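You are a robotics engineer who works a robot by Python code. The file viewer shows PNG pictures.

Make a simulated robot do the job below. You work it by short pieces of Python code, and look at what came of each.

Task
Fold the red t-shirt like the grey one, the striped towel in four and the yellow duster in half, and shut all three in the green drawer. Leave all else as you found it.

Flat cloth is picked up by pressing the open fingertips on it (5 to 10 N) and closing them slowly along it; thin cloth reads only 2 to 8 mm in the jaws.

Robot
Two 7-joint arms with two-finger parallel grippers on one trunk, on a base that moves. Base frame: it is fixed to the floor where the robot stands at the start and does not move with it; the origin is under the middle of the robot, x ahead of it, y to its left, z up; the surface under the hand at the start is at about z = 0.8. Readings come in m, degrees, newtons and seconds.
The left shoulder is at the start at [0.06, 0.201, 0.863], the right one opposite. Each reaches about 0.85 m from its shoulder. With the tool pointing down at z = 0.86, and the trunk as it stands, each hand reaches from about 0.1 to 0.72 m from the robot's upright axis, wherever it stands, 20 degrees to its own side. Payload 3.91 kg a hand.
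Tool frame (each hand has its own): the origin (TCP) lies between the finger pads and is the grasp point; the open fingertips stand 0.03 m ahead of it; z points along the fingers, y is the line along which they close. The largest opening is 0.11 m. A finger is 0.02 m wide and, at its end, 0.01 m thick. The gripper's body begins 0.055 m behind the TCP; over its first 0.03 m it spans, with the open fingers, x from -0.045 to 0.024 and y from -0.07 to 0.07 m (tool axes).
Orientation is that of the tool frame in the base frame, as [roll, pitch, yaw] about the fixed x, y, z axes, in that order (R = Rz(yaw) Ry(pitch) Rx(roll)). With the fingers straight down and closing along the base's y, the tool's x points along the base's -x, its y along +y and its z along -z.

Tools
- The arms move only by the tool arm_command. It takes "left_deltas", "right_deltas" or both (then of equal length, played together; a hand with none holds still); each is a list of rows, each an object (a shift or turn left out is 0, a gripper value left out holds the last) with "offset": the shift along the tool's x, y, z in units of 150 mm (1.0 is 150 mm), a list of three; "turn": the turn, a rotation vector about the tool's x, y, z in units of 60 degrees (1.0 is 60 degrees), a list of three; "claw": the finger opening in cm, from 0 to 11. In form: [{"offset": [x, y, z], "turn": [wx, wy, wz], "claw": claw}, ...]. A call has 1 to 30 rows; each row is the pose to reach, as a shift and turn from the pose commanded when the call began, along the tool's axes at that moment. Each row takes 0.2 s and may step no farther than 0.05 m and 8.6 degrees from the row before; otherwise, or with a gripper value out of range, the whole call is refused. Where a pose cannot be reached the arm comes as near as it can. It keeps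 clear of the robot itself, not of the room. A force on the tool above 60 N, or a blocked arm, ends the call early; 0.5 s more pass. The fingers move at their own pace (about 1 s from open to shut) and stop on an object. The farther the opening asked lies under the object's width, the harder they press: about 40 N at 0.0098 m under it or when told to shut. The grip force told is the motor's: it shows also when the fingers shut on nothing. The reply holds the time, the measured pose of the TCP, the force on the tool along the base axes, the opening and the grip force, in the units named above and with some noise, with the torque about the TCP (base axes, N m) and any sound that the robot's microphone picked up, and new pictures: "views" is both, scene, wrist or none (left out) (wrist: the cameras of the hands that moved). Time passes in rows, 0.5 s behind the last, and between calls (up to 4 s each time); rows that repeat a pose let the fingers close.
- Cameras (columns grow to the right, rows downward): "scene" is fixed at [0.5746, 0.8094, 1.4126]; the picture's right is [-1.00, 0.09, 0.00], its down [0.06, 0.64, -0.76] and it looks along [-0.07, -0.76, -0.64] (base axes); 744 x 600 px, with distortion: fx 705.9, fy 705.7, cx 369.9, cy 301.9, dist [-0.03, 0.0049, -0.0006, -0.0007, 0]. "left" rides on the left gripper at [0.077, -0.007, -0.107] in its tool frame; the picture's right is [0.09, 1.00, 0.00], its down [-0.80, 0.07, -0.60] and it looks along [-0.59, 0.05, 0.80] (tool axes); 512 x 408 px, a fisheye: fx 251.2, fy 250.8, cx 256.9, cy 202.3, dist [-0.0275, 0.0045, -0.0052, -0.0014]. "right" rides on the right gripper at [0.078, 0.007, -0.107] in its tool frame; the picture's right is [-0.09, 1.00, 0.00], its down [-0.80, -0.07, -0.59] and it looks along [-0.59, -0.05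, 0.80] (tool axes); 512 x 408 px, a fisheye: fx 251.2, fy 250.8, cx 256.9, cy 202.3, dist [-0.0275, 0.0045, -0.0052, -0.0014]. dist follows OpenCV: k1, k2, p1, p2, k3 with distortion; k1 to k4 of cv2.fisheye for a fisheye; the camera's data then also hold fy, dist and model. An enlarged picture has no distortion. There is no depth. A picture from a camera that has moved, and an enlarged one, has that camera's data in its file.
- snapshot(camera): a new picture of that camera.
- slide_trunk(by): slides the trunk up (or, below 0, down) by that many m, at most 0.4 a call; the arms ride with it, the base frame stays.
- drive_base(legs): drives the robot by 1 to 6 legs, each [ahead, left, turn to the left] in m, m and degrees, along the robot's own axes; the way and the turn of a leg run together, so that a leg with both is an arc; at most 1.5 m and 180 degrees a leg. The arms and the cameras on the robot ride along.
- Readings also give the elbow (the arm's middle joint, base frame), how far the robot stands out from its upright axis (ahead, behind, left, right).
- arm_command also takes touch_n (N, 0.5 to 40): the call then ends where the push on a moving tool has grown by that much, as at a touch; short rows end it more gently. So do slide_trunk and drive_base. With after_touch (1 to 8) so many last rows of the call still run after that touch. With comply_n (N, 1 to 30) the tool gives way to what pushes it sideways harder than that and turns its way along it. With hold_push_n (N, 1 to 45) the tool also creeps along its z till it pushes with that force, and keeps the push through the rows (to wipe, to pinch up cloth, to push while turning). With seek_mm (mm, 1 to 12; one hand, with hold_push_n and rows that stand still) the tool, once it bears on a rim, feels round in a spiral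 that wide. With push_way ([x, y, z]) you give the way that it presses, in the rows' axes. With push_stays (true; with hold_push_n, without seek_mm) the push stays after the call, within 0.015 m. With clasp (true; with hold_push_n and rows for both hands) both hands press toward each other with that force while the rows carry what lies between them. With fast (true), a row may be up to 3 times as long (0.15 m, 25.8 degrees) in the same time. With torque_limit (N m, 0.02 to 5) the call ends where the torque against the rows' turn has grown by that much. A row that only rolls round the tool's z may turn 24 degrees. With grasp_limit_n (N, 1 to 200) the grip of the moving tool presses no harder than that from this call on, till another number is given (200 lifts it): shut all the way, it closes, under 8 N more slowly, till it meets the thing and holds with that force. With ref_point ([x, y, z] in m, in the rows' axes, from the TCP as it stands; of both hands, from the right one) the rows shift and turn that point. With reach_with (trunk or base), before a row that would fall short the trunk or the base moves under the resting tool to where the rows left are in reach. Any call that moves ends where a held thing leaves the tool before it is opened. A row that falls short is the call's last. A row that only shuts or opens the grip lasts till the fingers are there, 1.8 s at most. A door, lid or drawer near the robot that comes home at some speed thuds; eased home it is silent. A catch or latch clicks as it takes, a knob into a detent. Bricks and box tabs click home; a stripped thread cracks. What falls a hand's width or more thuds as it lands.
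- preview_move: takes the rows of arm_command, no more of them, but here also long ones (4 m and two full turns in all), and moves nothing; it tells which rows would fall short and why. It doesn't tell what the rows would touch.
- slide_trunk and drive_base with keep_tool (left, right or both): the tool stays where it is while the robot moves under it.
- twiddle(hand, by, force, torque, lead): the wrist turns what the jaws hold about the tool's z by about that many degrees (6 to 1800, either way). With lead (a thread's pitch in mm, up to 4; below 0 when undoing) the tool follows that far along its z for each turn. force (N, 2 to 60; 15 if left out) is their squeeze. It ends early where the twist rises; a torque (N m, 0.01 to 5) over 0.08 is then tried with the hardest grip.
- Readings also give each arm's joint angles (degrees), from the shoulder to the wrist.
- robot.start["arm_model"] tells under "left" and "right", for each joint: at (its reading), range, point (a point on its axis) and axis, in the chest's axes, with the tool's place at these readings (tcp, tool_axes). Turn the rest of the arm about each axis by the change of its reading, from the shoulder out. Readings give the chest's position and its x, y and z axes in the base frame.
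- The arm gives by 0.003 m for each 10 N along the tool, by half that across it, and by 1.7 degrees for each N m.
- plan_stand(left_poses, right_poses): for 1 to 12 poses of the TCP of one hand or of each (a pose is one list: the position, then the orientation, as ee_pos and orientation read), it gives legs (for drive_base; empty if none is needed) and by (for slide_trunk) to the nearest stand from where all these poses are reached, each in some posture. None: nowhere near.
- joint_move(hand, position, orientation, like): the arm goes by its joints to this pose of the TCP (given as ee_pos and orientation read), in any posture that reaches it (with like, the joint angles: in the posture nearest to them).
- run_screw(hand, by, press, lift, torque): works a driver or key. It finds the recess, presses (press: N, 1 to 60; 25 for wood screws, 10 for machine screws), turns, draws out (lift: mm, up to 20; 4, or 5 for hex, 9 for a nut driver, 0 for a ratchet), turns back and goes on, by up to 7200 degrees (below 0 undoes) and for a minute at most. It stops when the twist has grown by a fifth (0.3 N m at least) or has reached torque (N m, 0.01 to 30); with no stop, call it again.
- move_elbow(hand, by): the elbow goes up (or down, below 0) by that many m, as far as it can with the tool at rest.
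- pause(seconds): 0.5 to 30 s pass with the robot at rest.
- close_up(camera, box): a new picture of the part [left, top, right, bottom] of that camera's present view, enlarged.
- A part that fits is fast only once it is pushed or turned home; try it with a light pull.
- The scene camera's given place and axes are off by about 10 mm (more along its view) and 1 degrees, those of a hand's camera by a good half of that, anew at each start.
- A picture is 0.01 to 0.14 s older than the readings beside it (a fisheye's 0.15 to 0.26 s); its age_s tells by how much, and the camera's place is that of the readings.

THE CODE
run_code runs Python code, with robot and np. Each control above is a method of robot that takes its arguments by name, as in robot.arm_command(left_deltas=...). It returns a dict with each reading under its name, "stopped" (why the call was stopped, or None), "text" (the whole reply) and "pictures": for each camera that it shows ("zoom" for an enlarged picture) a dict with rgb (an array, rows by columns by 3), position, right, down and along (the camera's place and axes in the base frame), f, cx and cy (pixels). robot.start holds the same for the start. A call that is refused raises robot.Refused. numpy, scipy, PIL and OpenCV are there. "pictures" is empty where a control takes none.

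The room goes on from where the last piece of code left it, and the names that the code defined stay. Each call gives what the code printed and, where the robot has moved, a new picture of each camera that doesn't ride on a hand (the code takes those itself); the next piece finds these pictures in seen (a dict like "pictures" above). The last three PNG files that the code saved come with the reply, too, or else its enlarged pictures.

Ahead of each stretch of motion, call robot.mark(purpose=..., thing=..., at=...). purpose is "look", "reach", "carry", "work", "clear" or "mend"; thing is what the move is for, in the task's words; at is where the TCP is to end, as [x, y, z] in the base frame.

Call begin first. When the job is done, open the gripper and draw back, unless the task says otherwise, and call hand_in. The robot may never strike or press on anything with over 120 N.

Request:
begin()

```text
The code runs in /workdir/runs/start0.
time_s: 0.0
left_ee_pos: [0.2995, 0.3862, 1.0445]
left_orientation: [-180.0, -0.1, 180.0]
left_wrist_force: [0.0, 0.0, 0.0]
left_wrist_torque: [0.0, 0.0, 0.0]
left_gripper_width: 0.11
left_grip_force: 0.1
left_joint angles: [13.3, -9.5, 3.0, 82.1, -19.8, 102.9, -15.5]
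left_elbow: [0.005, 0.304, 1.181]
right_ee_pos: [0.3766, 0.0192, 0.983]
right_orientation: [180.0, -0.1, -180.0]
right_wrist_force: [0.0, 0.0, 0.0]
right_wrist_torque: [0.0, 0.0, 0.0]
right_gripper_width: 0.11
right_grip_force: 0.0
right_joint angles: [-43.7, 25.4, 2.2, 78.4, -14.8, 90.8, 47.5]
right_elbow: [0.165, -0.212, 1.184]
trunk travel left (down, up): [-0.307, 0.283]
robot x, y, heading: [-0.0005, -0.0034, -0.0]
stands out: [0.43, 0.29, 0.46, 0.3]
chest position: [0.0009, 0.0007, 0.8628]
chest axes: [[1.0, 0.0, -0.0011], [0.0, 1.0, -0.0008], [0.0011, 0.0008, 1.0]]
at 0 s; pictures: scene
```

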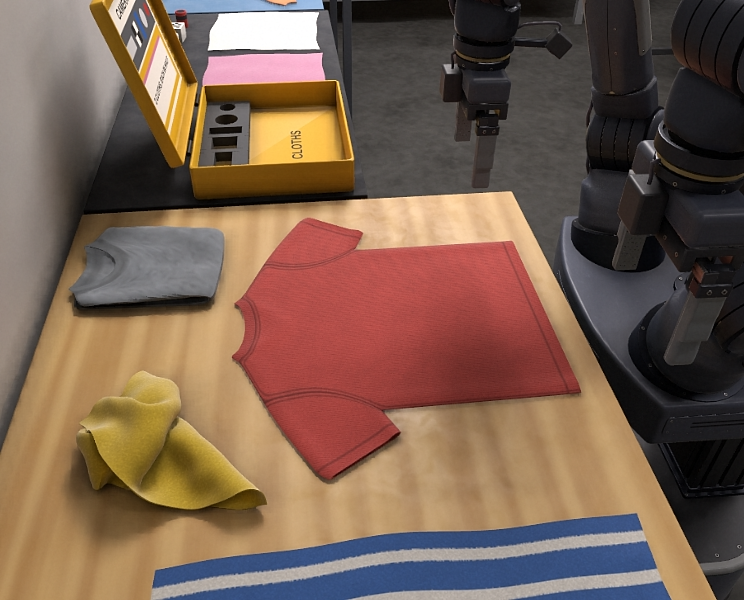

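```python
from PIL import Image
print(robot.start.keys())
for k,v in robot.start.items():
    if k not in('pictures','text'): print(k, v)
print(robot.start['pictures'].keys())
for c in ['left','right']:
    r=robot.snapshot(camera=c)
    p=r['pictures'][c]
    print({k:v for k,v in p.items() if k!='rgb'})
    Image.fromarray(p['rgb']).resize((1024,816),Image.LANCZOS).save(f'{c}.png')
p=robot.start['pictures']['scene']
print({k:v for k,v in p.items() if k!='rgb'})
```

```text
dict_keys(['stopped', 'text', 'time_s', 'left_ee_pos', 'left_orientation', 'left_wrist_force', 'left_wrist_torque', 'left_gripper_width', 'left_grip_force', 'left_joint angles', 'left_elbow', 'right_ee_pos', 'right_orientation', 'right_wrist_force', 'right_wrist_torque', 'right_gripper_width', 'right_grip_force', 'right_joint angles', 'right_elbow', 'trunk travel left (down, up)', 'robot x, y, heading', 'stands out', 'chest position', 'chest axes', 'pictures', 'arm_model'])
stopped None
time_s 0.0
left_ee_pos [0.2995, 0.3862, 1.0445]
left_orientation [-180.0, -0.1, 180.0]
left_wrist_force [0.0, 0.0, 0.0]
left_wrist_torque [0.0, 0.0, 0.0]
left_gripper_width 0.11
left_grip_force 0.1
left_joint angles [13.3, -9.5, 3.0, 82.1, -19.8, 102.9, -15.5]
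left_elbow [0.005, 0.304, 1.181]
right_ee_pos [0.3766, 0.0192, 0.983]
right_orientation [180.0, -0.1, -180.0]
right_wrist_force [0.0, 0.0, 0.0]
right_wrist_torque [0.0, 0.0, 0.0]
right_gripper_width 0.11
right_grip_force 0.0
right_joint angles [-43.7, 25.4, 2.2, 78.4, -14.8, 90.8, 47.5]
right_elbow [0.165, -0.212, 1.184]
trunk travel left (down, up) [-0.307, 0.283]
robot x, y, heading [-0.0005, -0.0034, -0.0]
stands out [0.43, 0.29, 0.46, 0.3]
chest position [0.0009, 0.0007, 0.8628]
chest axes [[1.0, 0.0, -0.0011], [0.0, 1.0, -0.0008], [0.0011, 0.0008, 1.0]]
arm_model {'left': {'at': [13.32, -9.55, 3.0, 82.09, -19.77, 102.91, -15.53], 'range': [[-129.0, 129.0], [-84.0, 118.0], [-147.0, 147.0], [2.0, 152.0], [-164.0, 164.0], [-115.0, 115.0], [-172.0, 172.0]], 'point': [[0.0592, 0.1456, -0.1508], [0.0591, 0.2007, 0.0005], [0.0426, 0.2313, 0.0957], [0.0042, 0.3026, 0.318], [0.0979, 0.3287, 0.3405], [0.2971, 0.3841, 0.3882], [0.2971, 0.3842, 0.3182]], 'axis': [[-0.001, 0.3421, 0.9397], [-0.23, 0.9144, -0.3332], [0.1624, -0.3015, -0.9396], [-0.1795, 0.9273, -0.3286], [-0.9387, -0.2614, -0.2249], [-0.2685, 0.9633, 0.0011], [-0.0011, -0.0014, 1.0]], 'slides': [False, False, False, False, False, False, False], 'tcp': [0.2973, 0.3844, 0.1832], 'tool_axes': [[-1.0, -0.0008, -0.0011], [-0.0008, 1.0, 0.0014], [0.0011, 0.0014, -1.0]]}, 'right': {'at': [-43.7, 25.45, 2.25, 78.42, -14.77, 90.84, 47.54], 'range': [[-129.0, 129.0], [-84.0, 118.0], [-147.0, 147.0], [2.0, 152.0], [-164.0, 164.0], [-115.0, 115.0], [-172.0, 172.0]], 'point': [[0.0592, -0.1468, -0.151], [0.0591, -0.2021, 0.0001], [0.0905, -0.2053, 0.0965], [0.1637, -0.2128, 0.3213], [0.2311, -0.1391, 0.3229], [0.3743, 0.0174, 0.3263], [0.3743, 0.0175, 0.2563]], 'axis': [[0.001, 0.3437, -0.9391], [-0.6912, 0.6789, 0.2477], [0.3096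, -0.0315, 0.9504], [-0.7163, 0.6496, 0.2549], [0.6748, 0.7378, 0.0159], [-0.7379, 0.6749, 0.0], [0.0009, 0.0009, -1.0]], 'slides': [False, False, False, False, False, False, False], 'tcp': [0.3745, 0.0176, 0.1213], 'tool_axes': [[-1.0, -0.0003, -0.0009], [-0.0003, 1.0, 0.0009], [0.0009, 0.0009, -1.0]]}}
dict_keys(['scene', 'right', 'left'])
{'position': array([0.222 , 0.3791, 1.1515]), 'right': array([-8.770e-02,  9.962e-01, -2.000e-04]), 'down': array([0.801 , 0.0706, 0.5946]), 'along': array([ 0.5922,  0.0519, -0.8042]), 'f': 251.2, 'cx': 256.9, 'cy': 202.3, 'fy': 250.8, 'dist': array([-0.0275,  0.0045, -0.0052, -0.0014]), 'model': 'fisheye', 'age_s': 0.222}
{'position': array([0.299 , 0.0267, 1.0897]), 'right': array([ 8.88e-02,  9.96e-01, -9.00e-04]), 'down': array([ 0.801 , -0.0709,  0.5946]), 'along': array([ 0.5921, -0.0535, -0.8041]), 'f': 251.2, 'cx': 256.9, 'cy': 202.3, 'fy': 250.8, 'dist': array([-0.0275,  0.0045, -0.0052, -0.0014]), 'model': 'fisheye', 'age_s': 0.199}
{'position': array([0.5746, 0.8094, 1.4126]), 'right': array([-0.9961,  0.0878,  0.    ]), 'down': array([ 0.0566,  0.642 , -0.7646]), 'along': array([-0.0672, -0.7617, -0.6445]), 'f': 705.9, 'cx': 369.9, 'cy': 301.9, 'fy': 705.7, 'dist': array([-0.03  ,  0.0049, -0.0006, -0.0007,  0.    ]), 'model': 'radial', 'age_s': 0.091}
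at 0 s; pictures: left.png, right.png
```

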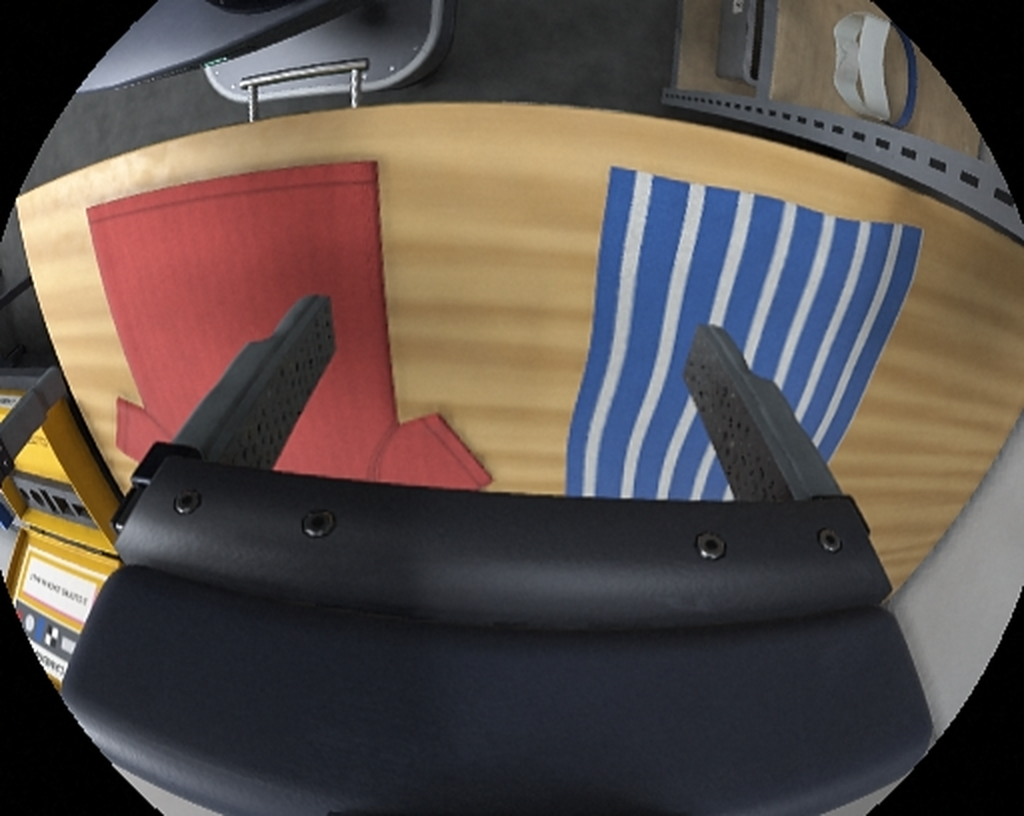

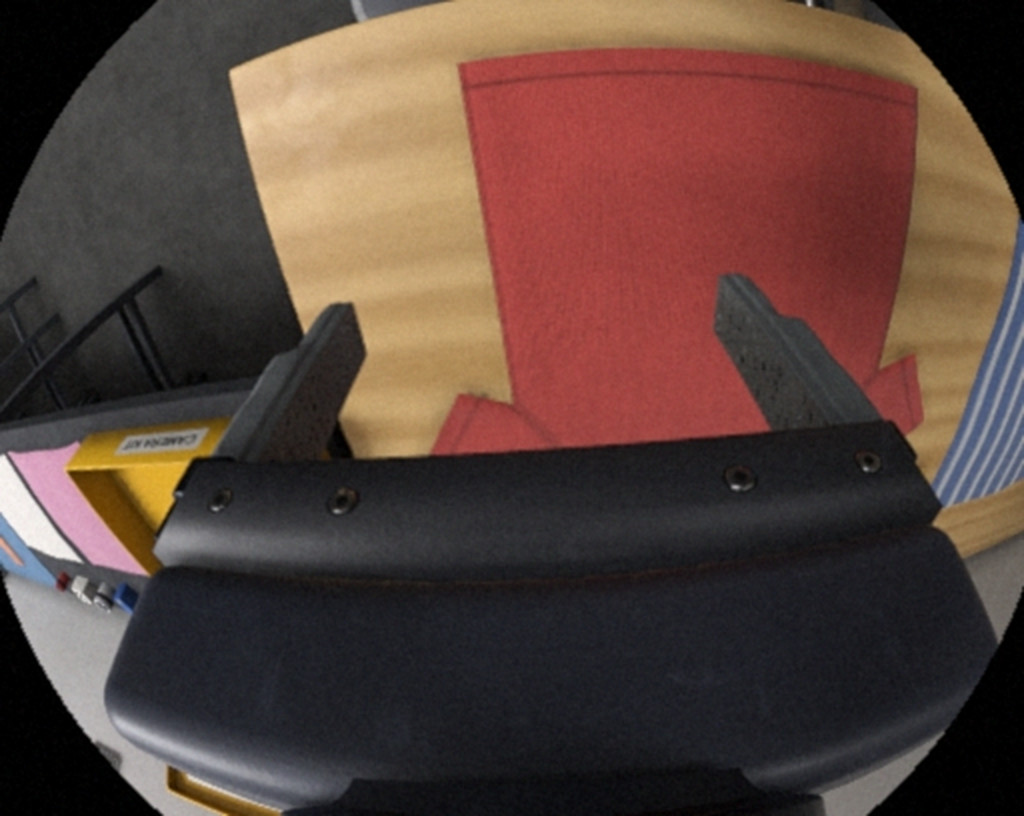

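```python
import cv2
from PIL import Image, ImageDraw
from scipy.spatial.transform import Rotation as Rot
def proj(p, P):
    P=np.asarray(P,float); d=P-p['position']
    x=d@p['right']; y=d@p['down']; z=d@p['along']
    fy=p.get('fy',p['f']); m=p.get('model',None); k=p.get('dist',None)
    if m=='fisheye':
        r=np.hypot(x,y); th=np.arctan2(r,z)
        td=th*(1+k[0]*th**2+k[1]*th**4+k[2]*th**6+k[3]*th**8)
        s=td/np.maximum(r,1e-9); u=x*s; v=y*s
        u=np.where(th>1.4,1e3,u)
    else:
        u=x/z; v=y/z
        if k is not None and len(k)==5:
            r2=u*u+v*v; f=1+k[0]*r2+k[1]*r2**2+k[4]*r2**3
            u,v=u*f+2*k[2]*u*v+k[3]*(r2+2*u*u), v*f+k[2]*(r2+2*v*v)+2*k[3]*u*v
        u=np.where(z<=0,1e3,u)
    return np.stack([p['f']*u+p['cx'],fy*v+p['cy']],-1)
def ray(p,uv):
    uv=np.asarray(uv,float).reshape(-1,1,2)
    K=np.array([[p['f'],0,p['cx']],[0,p.get('fy',p['f']),p['cy']],[0,0,1]])
    m=p.get('model',None); k=p.get('dist',None)
    if m=='fisheye': n=cv2.fisheye.undistortPoints(uv,K,np.array(k,float))
    elif k is not None and len(k)==5: n=cv2.undistortPoints(uv,K,np.array(k,float))
    else: n=cv2.undistortPoints(uv,K,None)
    n=n.reshape(-1,2)
    d=n[:,:1]*p['right']+n[:,1:]*p['down']+p['along']
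    return d/np.linalg.norm(d,axis=1,keepdims=True)
def hit(p,uv,z=0.8):
    d=ray(p,uv); t=(z-p['position'][2])/d[:,2]
    return np.round(p['position']+d*t[:,None],4)
def tri(ps,uvs):
    A=np.zeros((3,3));b=np.zeros(3); L=[]
    for p,uv in zip(ps,uvs):
        d=ray(p,uv)[0]; M=np.eye(3)-np.outer(d,d); A+=M; b+=M@p['position']; L.append((M,p['position']))
    X=np.linalg.solve(A,b)
    return np.round(X,4),[round(float(np.linalg.norm(M@(X-o))),4) for M,o in L]
def top(p,xr=(0.15,1.05),yr=(-0.35,1.0),z=0.8,res=0.00125,name=None,grid=0.1,pts=None):
    # picture: up = +x, left = +y
    xs=np.arange(xr[1],xr[0],-res); ys=np.arange(yr[1],yr[0],-res)
    X,Y=np.meshgrid(xs,ys,indexing='ij')
    uv=proj(p,np.stack([X,Y,np.full_like(X,z)],-1)).astype(np.float32)
    im=cv2.remap(np.ascontiguousarray(p['rgb']),uv[...,0],uv[...,1],cv2.INTER_CUBIC)
    raw=im.copy()
    I=Image.fromarray(im); D=ImageDraw.Draw(I,'RGBA')
    if grid:
        for x in np.arange(np.ceil(xr[0]/grid)*grid,xr[1],grid):
            r=(xr[1]-x)/res; D.line([(0,r),(len(ys),r)],fill=(0,255,255,70)); D.text((2,r),f'x{x:.2f}',fill=(0,255,255,255))
        for y in np.arange(np.ceil(yr[0]/grid)*grid,yr[1],grid):
            c=(yr[1]-y)/res; D.line([(c,0),(c,len(xs))],fill=(0,255,255,70)); D.text((c+2,2),f'y{y:.2f}',fill=(0,255,255,255))
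    if pts is not None:
        for q in pts:
            r=(xr[1]-q[0])/res; c=(yr[1]-q[1])/res; D.ellipse([c-3,r-3,c+3,r+3],outline=(0,255,0,255))
    if name: I.save(name)
    return raw
S0=robot.start['pictures']['scene']; L0=robot.snapshot(camera='left')['pictures']['left']; R0=robot.snapshot(camera='right')['pictures']['right']
top(S0,name='ts.png');top(L0,name='tl.png');top(R0,name='tr.png');
```

```text
at 0 s; pictures: ts.png, tl.png, tr.png
```

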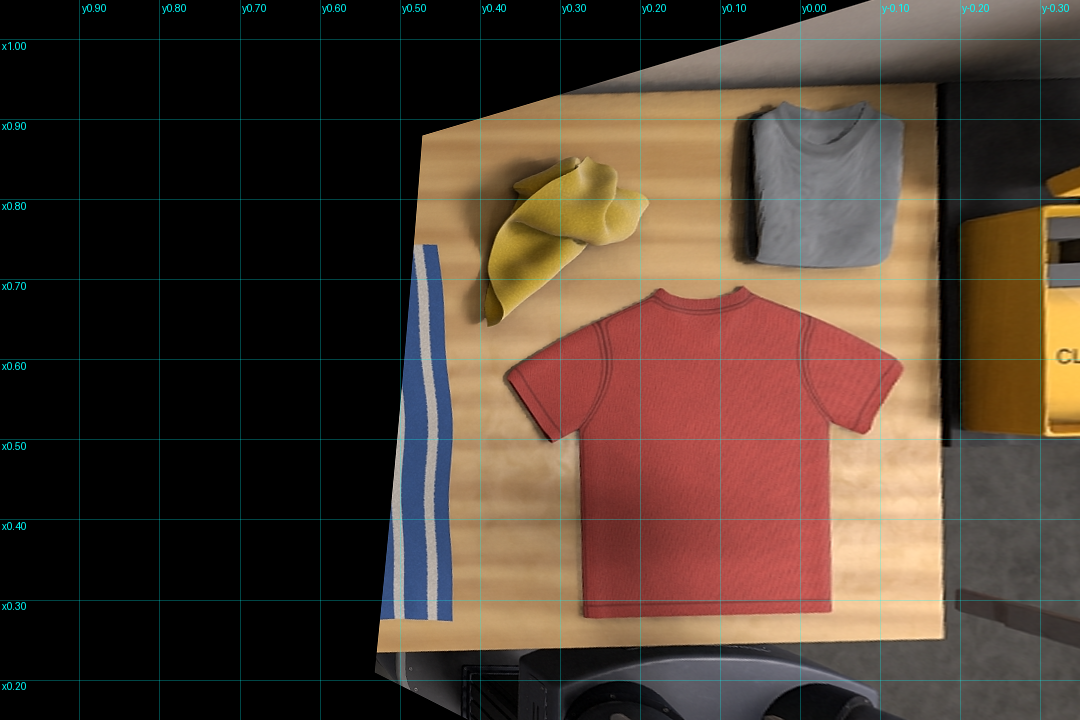

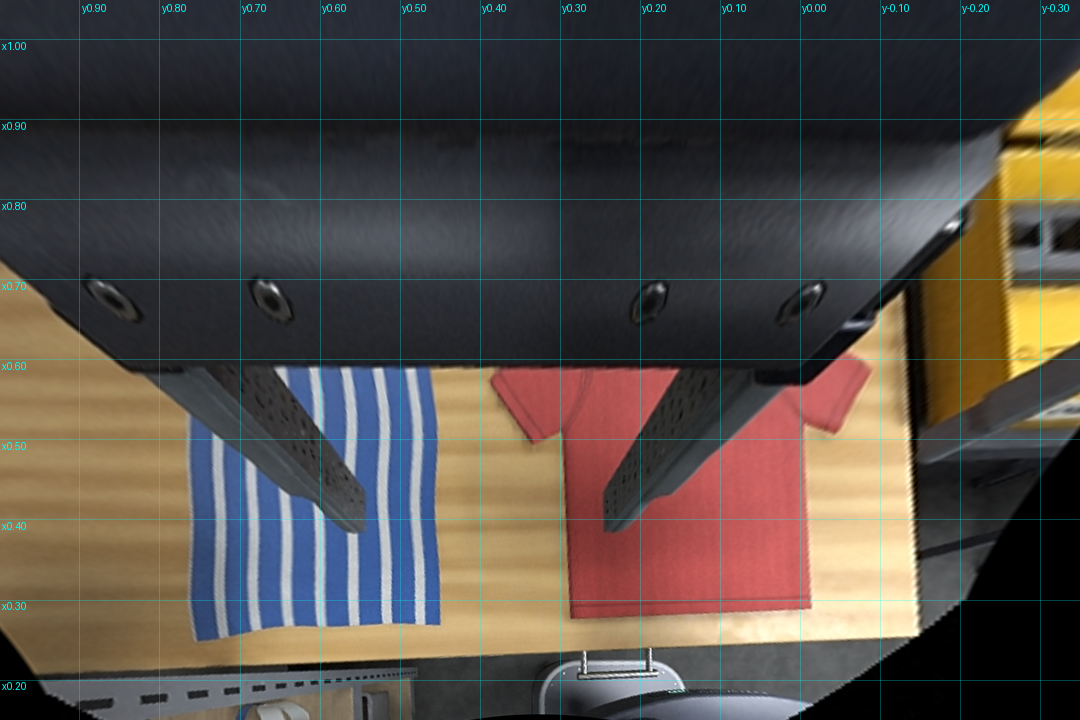

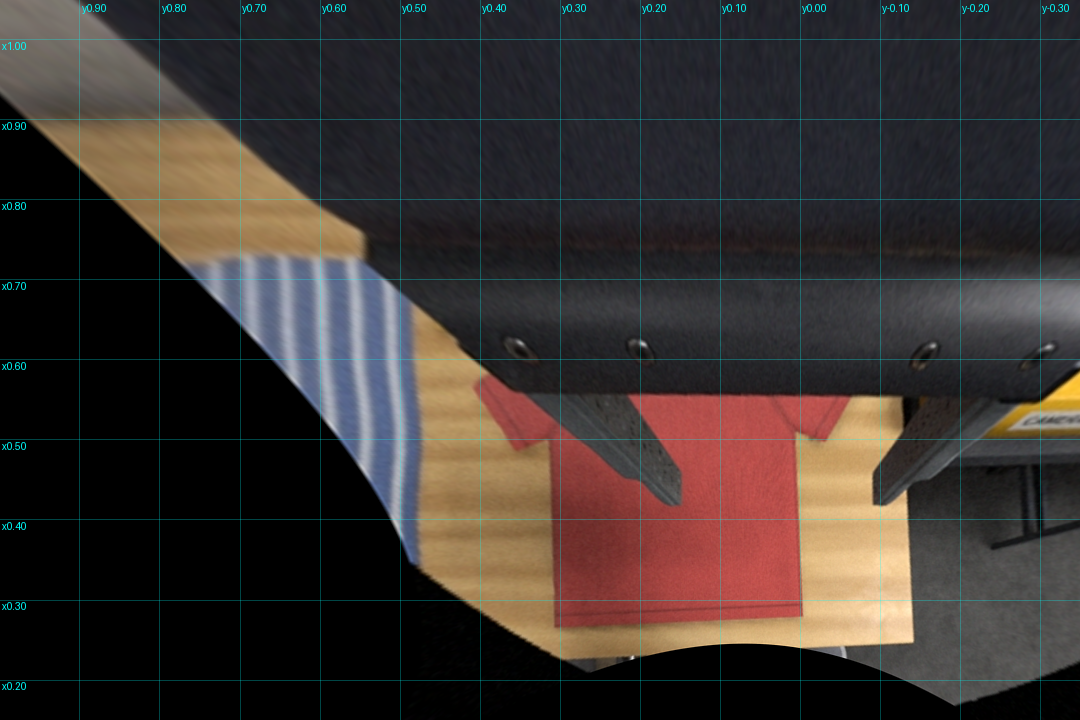

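```python
def zoom(cam,box,name=None):
    r=robot.close_up(camera=cam,box=list(box)); p=r['pictures']['zoom']
    if name: Image.fromarray(p['rgb']).save(name)
    return p
Zg=zoom('scene',[50,190,250,340],'zg.png')
Zd=zoom('scene',[55,350,285,530],'zd.png')
Zh=zoom('scene',[420,60,744,390],'zh.png')
print({k:v for k,v in Zg.items() if k!='rgb'},Zg['rgb'].shape,Zh['rgb'].shape)
```

```text
{'position': array([0.5746, 0.8094, 1.4126]), 'right': array([-0.9961,  0.0878,  0.    ]), 'down': array([ 0.0566,  0.642 , -0.7646]), 'along': array([-0.0672, -0.7617, -0.6445]), 'f': 2602.8, 'cx': 1186.2, 'cy': 438.0, 'age_s': 0.091} (603, 744, 3) (603, 744, 3)
at 0 s; pictures: zg.png, zd.png, zh.png
```

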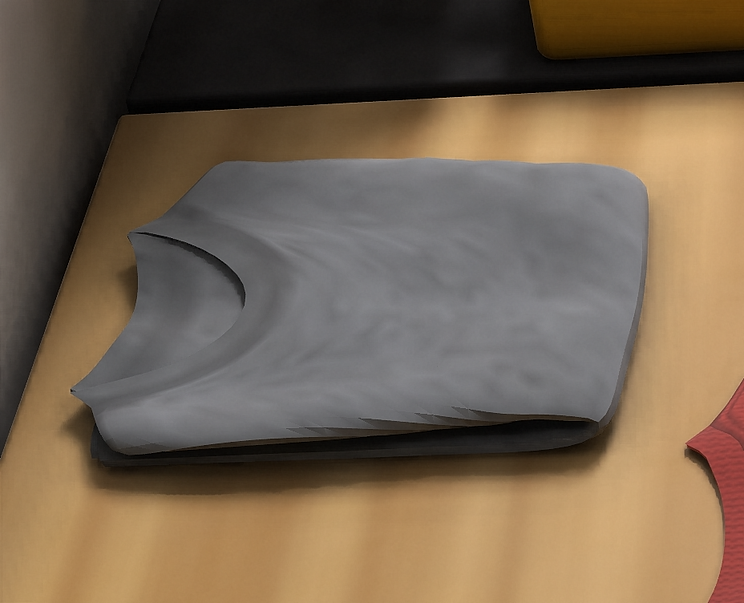

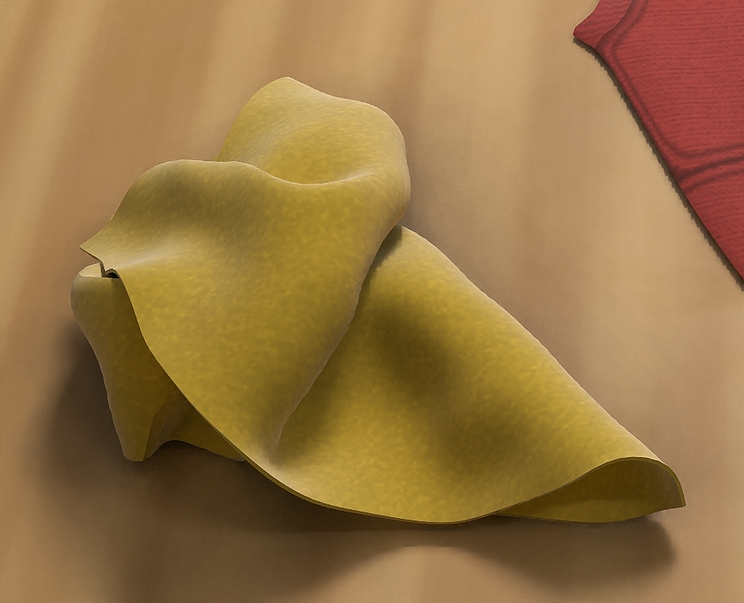

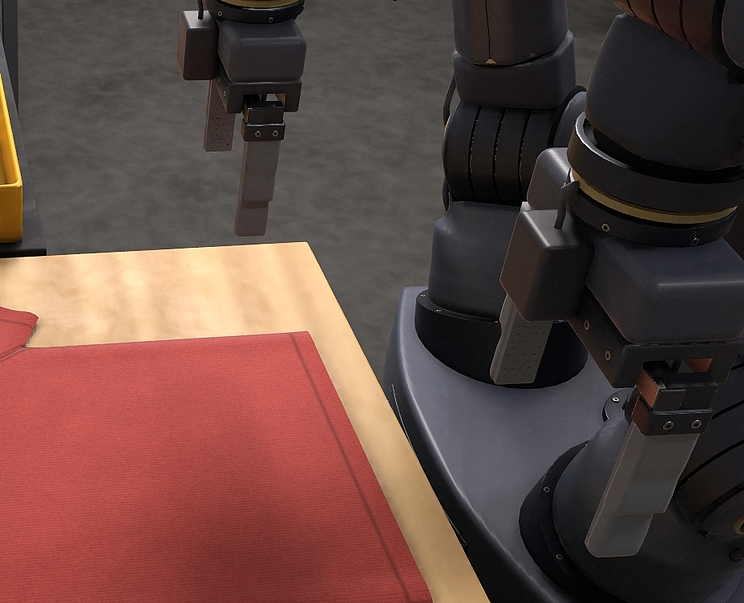

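```python
print(hit(L0,[(332,48)],0.0))
for z in [0.2,0.5,0.8,1.0]: print(z,hit(L0,[(420,75),(508,108)],z))
top(L0,xr=(-0.6,0.6),yr=(-0.4,1.8),z=0.0,res=0.002,name='floor.png')
zoom('left',[280,0,512,185],'zl1.png'); zoom('left',[80,0,240,110],'zl2.png');
```

```text
[[0.1872 0.7118 0.    ]]
0.2 [[0.194  1.069  0.2   ]
 [0.1086 1.8445 0.2   ]]
0.5 [[0.2028 0.8515 0.5   ]
 [0.1444 1.3825 0.5   ]]
0.8 [[0.2116 0.634  0.8   ]
 [0.1801 0.9204 0.8   ]]
1.0 [[0.2175 0.4889 1.    ]
 [0.2039 0.6124 1.    ]]
at 0 s; pictures: floor.png, zl1.png, zl2.png
```

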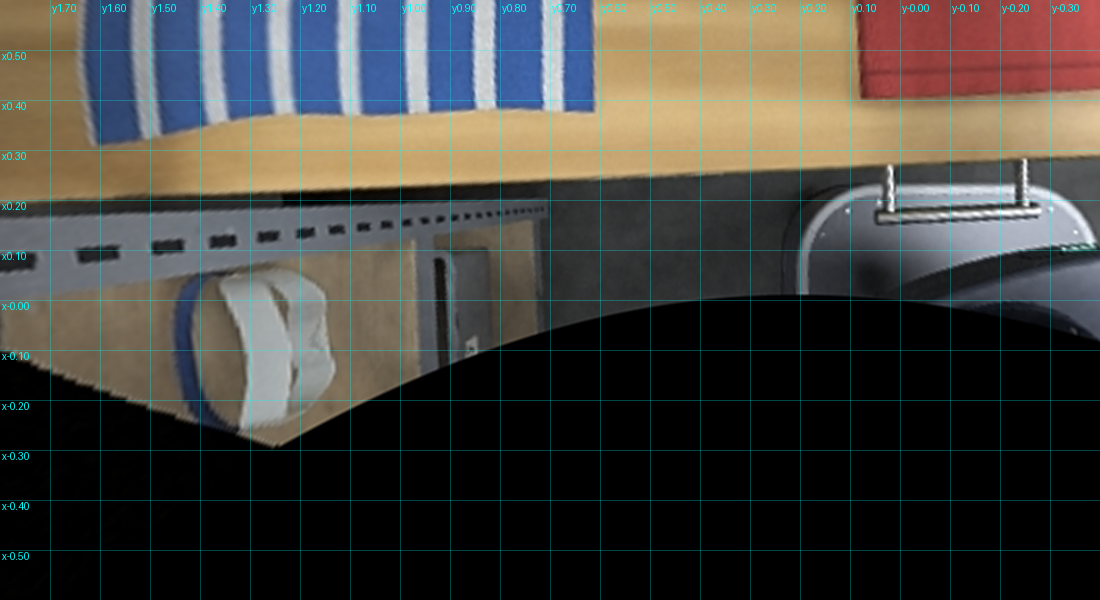

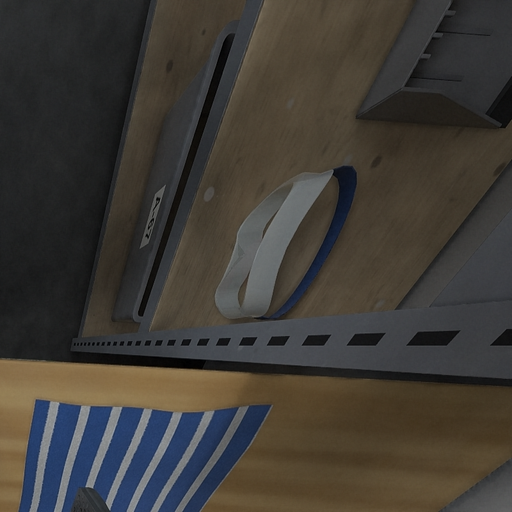

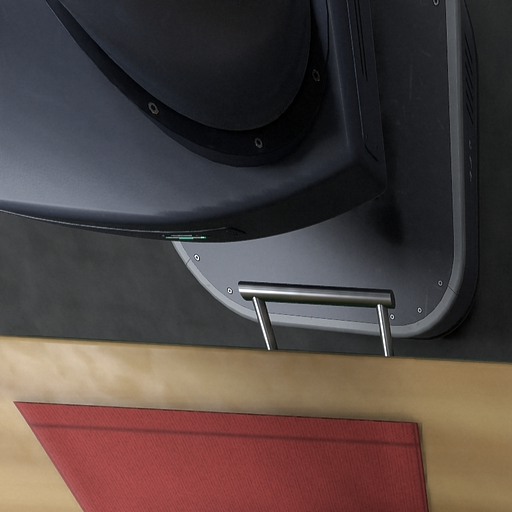

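```python
def gridimg(p,name,step=50,scale=1):
    I=Image.fromarray(p['rgb']); 
    if scale!=1: I=I.resize((int(I.width*scale),int(I.height*scale)),Image.LANCZOS)
    D=ImageDraw.Draw(I,'RGBA')
    for u in range(0,p['rgb'].shape[1],step):
        D.line([((u+.5)*scale,0),((u+.5)*scale,I.height)],fill=(0,255,255,50)); D.text((u*scale+2,2),str(u),fill=(0,255,255,255))
    for v in range(0,p['rgb'].shape[0],step):
        D.line([(0,(v+.5)*scale),(I.width,(v+.5)*scale)],fill=(0,255,255,50)); D.text((2,v*scale+2),str(v),fill=(0,255,255,255))
    I.save(name)
Zr=zoom('scene',[420,100,544,200]); Zl=zoom('scene',[590,240,744,375])
def tips(st,h):
    R=Rot.from_euler('xyz',st[h+'_orientation'],degrees=True).as_matrix(); p=np.array(st[h+'_ee_pos']); w=st[h+'_gripper_width']/2
    return np.array([p+R@np.array([sx*0.01,sy*(w+t),0.03]) for sy in(-1,1) for t in (0,0.01) for sx in (-1,1)])
for Z,h,n in((Zr,'right','a.png'),(Zl,'left','b.png')):
    uv=proj(Z,tips(robot.start,h)); print(h,np.round(uv,1).tolist())
    Zc=dict(Z); im=Z['rgb'].copy()
    for u in uv: cv2.circle(im,(int(u[0]),int(u[1])),2,(0,255,0),-1)
    Zc['rgb']=im; gridimg(Zc,n)
```

```text
right [[200.7, 318.2], [288.0, 314.3], [192.9, 297.1], [279.5, 293.3], [295.7, 574.3], [391.2, 569.7], [305.3, 600.1], [401.6, 595.4]]
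left [[133.8, 189.7], [228.7, 184.2], [116.8, 159.7], [210.6, 154.4], [352.1, 574.0], [460.8, 566.8], [375.2, 614.8], [485.4, 607.4]]
at 0 s; pictures: a.png, b.png
```

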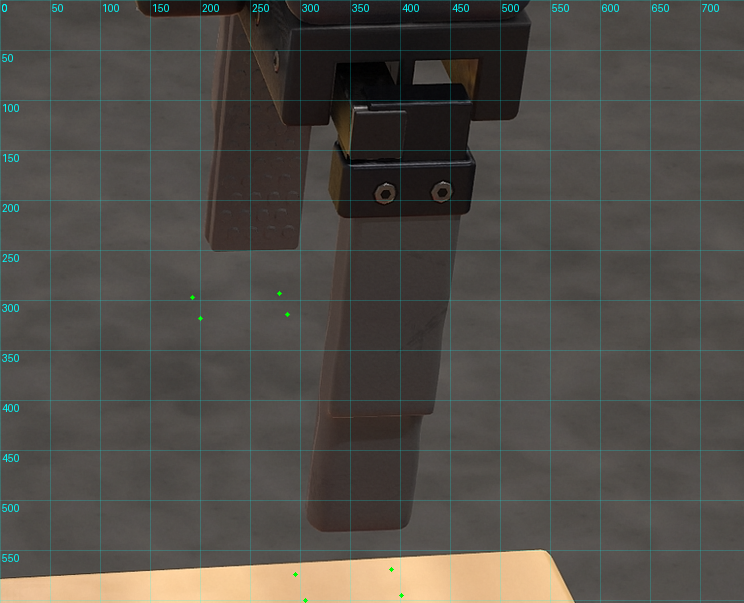

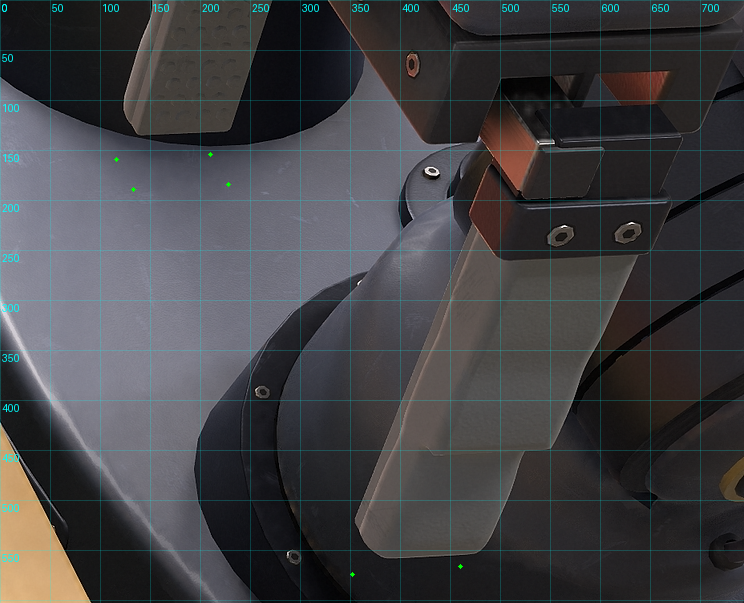

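```python
def subpix(cam,u,v,half=20):
    Z=zoom(cam,[u-half*1.24,v-half,u+half*1.24,v+half]); return Z
feat={'scene':{'hemR':(513,241),'hemL':(581,392),'tabR':(513,191),'towR':(638,514),'slL1':(401,433),'slR1':(362,232)},
      'left':{'hemR':(44,105),'hemL':(188,81),'tabR':(9,99),'towR':(306,83),'slL1':(220,206),'slR1':(59,199)},
      'right':{'hemR':(230,32),'hemL':(459,45),'tabR':(115,36),'slL1':(457,177),'slR1':(230,197)}}
ZZ={}
for cam in feat:
    tiles=[]
    for k,(u,v) in feat[cam].items():
        W,H=(744,600) if cam=='scene' else (512,408)
        hw,hh=(62,50) if cam=='scene' else (43,34)
        l=min(max(u-hw,0),W-2*hw); t=min(max(v-hh,0),H-2*hh)
        Z=zoom(cam,[l,t,l+2*hw,t+2*hh]); ZZ[cam,k]=Z
        P0={'scene':S0,'left':L0,'right':R0}[cam]
        c=proj(Z,P0['position']+ray(P0,[(u,v)])[0]); c=np.round(c).astype(int)
        pad=np.pad(Z['rgb'],((60,60),(60,60),(0,0)))
        t_=pad[c[1]+10:c[1]+110,c[0]+10:c[0]+110]
        ZZ[cam,k,'o']=c-50
        t_=cv2.resize(t_,(300,300),interpolation=cv2.INTER_CUBIC)
        for g in range(0,300,30):
            t_[g,::4]=(0,255,255); t_[::4,g]=(0,255,255)
        cv2.putText(t_,k,(5,20),0,0.6,(255,255,255),2); tiles.append(t_)
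    while len(tiles)<6: tiles.append(np.zeros_like(tiles[0]))
    Image.fromarray(np.vstack([np.hstack(tiles[:3]),np.hstack(tiles[3:])])).save(cam+'_f.png')
```

```text
at 0 s; pictures: scene_f.png, left_f.png, right_f.png
```

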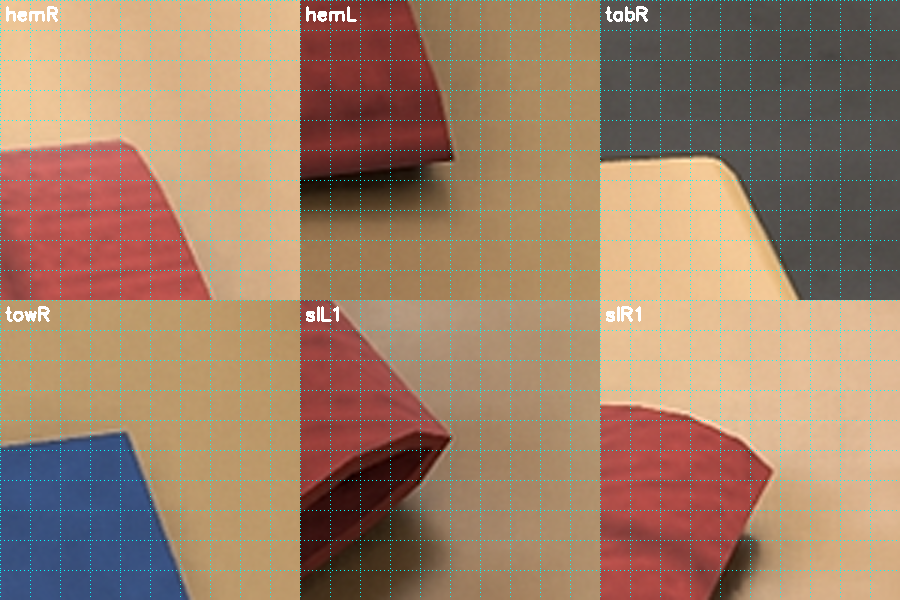

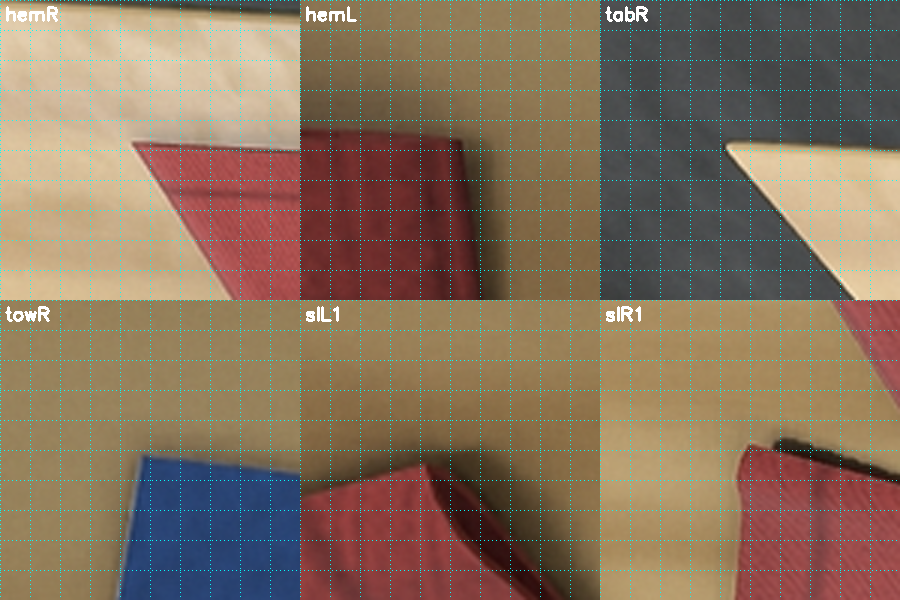

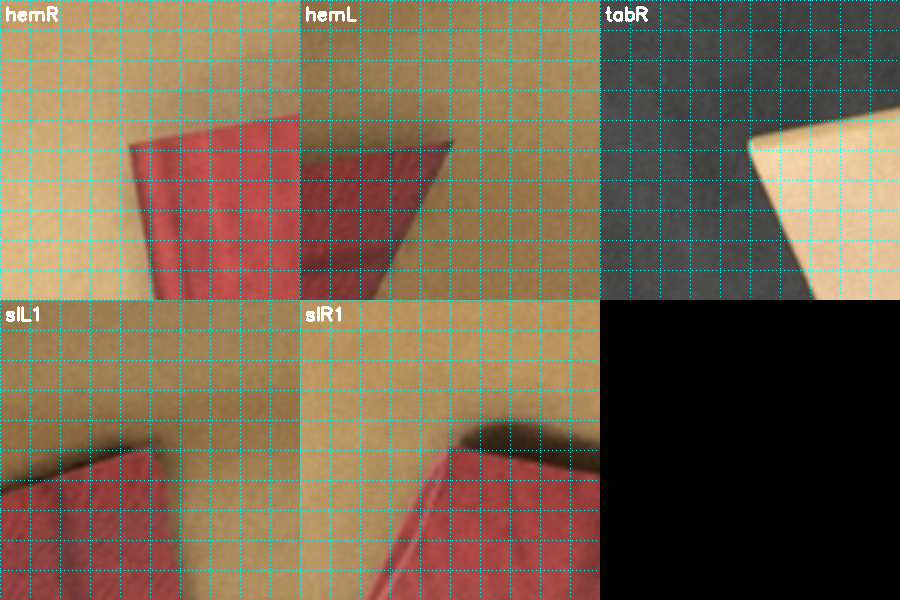

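```python
tiles=[];FT={}
for cam,P0,cs in(('left',L0,[(160,160),(355,175)]),('right',R0,[(170,165),(368,150)])):
    for i,(u,v) in enumerate(cs):
        Z=zoom(cam,[u-43,v-34,u+43,v+34]); FT[cam,i]=Z
        T=tips(robot.start,cam)[4*i:4*i+4]; uv=proj(Z,T); print(cam,i,np.round(uv,1).tolist(),Z['rgb'].shape)
        im=Z['rgb'].copy(); im=np.clip(im*1.6,0,255).astype(np.uint8)
        for q in uv: cv2.circle(im,(int(q[0]),int(q[1])),2,(0,255,0),-1)
        for g in range(0,512,50): im[g,::4]=(0,255,255); im[::4,g]=(0,255,255)
        tiles.append(im)
Image.fromarray(np.vstack([np.hstack(tiles[:2]),np.hstack(tiles[2:])])).save('ft.png')
```

```text
left 0 [[360.9, 376.4], [342.2, 240.9], [286.3, 370.9], [261.4, 234.4]] (512, 512, 3)
left 1 [[125.0, 356.3], [168.9, 228.2], [195.4, 361.6], [244.6, 234.2]] (512, 512, 3)
right 0 [[324.9, 414.4], [279.4, 282.4], [252.4, 419.8], [201.5, 288.7]] (512, 512, 3)
right 1 [[73.0, 425.6], [90.1, 300.8], [141.8, 420.5], [164.6, 294.8]] (512, 512, 3)
at 0 s; pictures: ft.png
```

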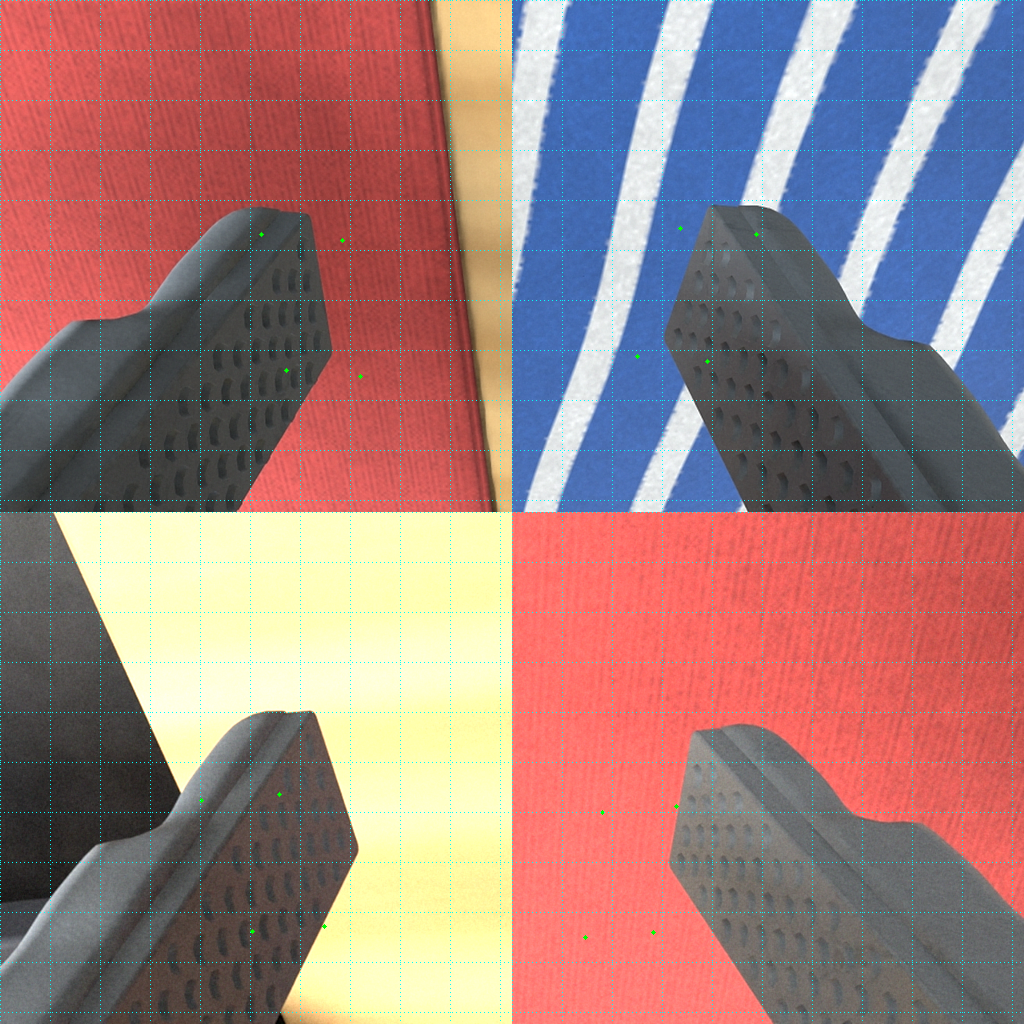

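```python
from scipy.optimize import least_squares
def Rof(o): return Rot.from_euler('xyz',o,degrees=True).as_matrix()
COR={c:np.zeros(6) for c in('scene','left','right')}
def fix(p,cam,Rt=None,c=None):
    c=COR[cam] if c is None else c
    Rt=np.eye(3) if cam=='scene' else Rt
    dR=Rot.from_rotvec(Rt@c[:3]).as_matrix(); q=dict(p)
    for k in('right','down','along'): q[k]=dR@p[k]
    q['position']=p['position']+Rt@c[3:]
    return q
RT0={'scene':None,'left':Rof(robot.start['left_orientation']),'right':Rof(robot.start['right_orientation'])}
OBS=[] # (cam, pic, Rt, uv, point (array or name), sigma_m)
tr_,tl_=tips(robot.start,'right'),tips(robot.start,'left')
OBS+=[('scene',Zr,None,(255,250),tr_[0:2].mean(0),0.0012),('scene',Zr,None,(363,532),tr_[6:8].mean(0),0.0012),
      ('scene',Zl,None,(183.5,133),tl_[0:2].mean(0),0.0012),('scene',Zl,None,(432.5,557),tl_[6:8].mean(0),0.0012)]
for cam,i,a,b in(('left',0,(333,353),(310,213)),('left',1,(152,337),(197,204)),('right',0,(359,339),(314,198)),('right',1,(157,353),(182,218))):
    T=tips(robot.start,cam)[4*i:4*i+2]
    OBS+=[(cam,FT[cam,i],RT0[cam],a,T[0],0.0005),(cam,FT[cam,i],RT0[cam],b,T[1],0.0005)]
px={'scene':{'hemR':(133,143),'hemL':(154,160),'tabR':(125,156),'towR':(127,132),'slL1':(152,137),'slR1':(173,171)},
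    'left':{'hemR':(132,142),'hemL':(163,141),'tabR':(123,143),'towR':(142,155),'slL1':(128,162),'slR1':(149,146)},
    'right':{'hemR':(129,145),'hemL':(155,141),'tabR':(146,140),'slL1':(150,146),'slR1':(155,146)}}
for cam in px:
    for k,uv in px[cam].items():
        OBS.append((cam,ZZ[cam,k],RT0[cam],ZZ[cam,k,'o']+(np.array(uv)+.5)/3-.5,k,0.001))
def solve(OBS,zt=None,flat={'hemR':0.004,'hemL':0.004,'tabR':0.0,'towR':0.003}):
    names=sorted({o[4] for o in OBS if isinstance(o[4],str)}); cams=['scene','left','right']
    X0=[]
    for n in names:
        o=[o for o in OBS if isinstance(o[4],str) and o[4]==n][0]; X0.append(hit(o[1],[o[3]],0.8)[0])
    rays=[ray(o[1],[o[3]])[0] for o in OBS]
    def res(v):
        r=[]; C={c:v[6*i:6*i+6] for i,c in enumerate(cams)}; z=v[18]; X=v[19:].reshape(-1,3)
        for (cam,p,Rt,uv,P,s),d in zip(OBS,rays):
            Rt=np.eye(3) if Rt is None else Rt
            d2=Rot.from_rotvec(Rt@C[cam][:3]).apply(d); o=p['position']+Rt@C[cam][3:]
            P=X[names.index(P)] if isinstance(P,str) else P
            r+=list(np.cross(d2,P-o)/s)
        for c in cams:
            k=1 if c=='scene' else 0.55
            r+=list(C[c][:3]/(k*0.012))+list(C[c][3:]/(k*0.008))
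        for n,h in flat.items():
            if n in names: r.append((X[names.index(n),2]-z-h)/0.0015)
        r.append((z-0.8)/0.02 if zt is None else (z-zt)/0.0007)
        return np.array(r)
    s=least_squares(res,np.r_[np.zeros(18),0.8,np.ravel(X0)])
    for i,c in enumerate(cams): COR[c]=s.x[6*i:6*i+6]; print(c,np.round(np.degrees(COR[c][:3]),2),np.round(COR[c][3:]*1000,1))
    print('table z',round(s.x[18],4),'cost',round(s.cost,1),'max',np.abs(s.fun).max().round(2))
    for n,X in zip(names,s.x[19:].reshape(-1,3)): print(n,np.round(X,4))
    return s
s=solve(OBS)
ZT=s.x[18]
S0f=fix(S0,'scene');L0f=fix(L0,'left',RT0['left']);R0f=fix(R0,'right',RT0['right'])
top(S0f,z=ZT+.004,xr=(0.2,1.0),yr=(-0.2,0.55),res=0.0008,grid=0.05,name='ts.png');top(L0f,z=ZT+.003,xr=(0.15,0.65),yr=(-0.2,1.0),res=0.001,grid=0.05,name='tl.png');top(R0f,z=ZT+.003,xr=(0.15,0.95),yr=(-0.2,1.0),res=0.001,grid=0.05,name='tr.png');
```

```text
scene [0.59 0.47 0.43] [-0.1  3.  -7. ]
left [ 0.62 -0.15  0.37] [-6.6  2.8  6.5]
right [ 0.6  -0.51  0.37] [-11.2  -6.9   3.7]
table z 0.7981 cost 18.5 max 2.55
hemL [0.2833 0.2894 0.8025]
hemR [ 0.2939 -0.0115  0.8014]
slL1 [0.4961 0.3334 0.805 ]
slR1 [ 0.5097 -0.0398  0.8041]
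tabR [ 0.2604 -0.1502  0.7981]
towR [0.2765 0.448  0.8013]
at 0 s; pictures: ts.png, tl.png, tr.png
```

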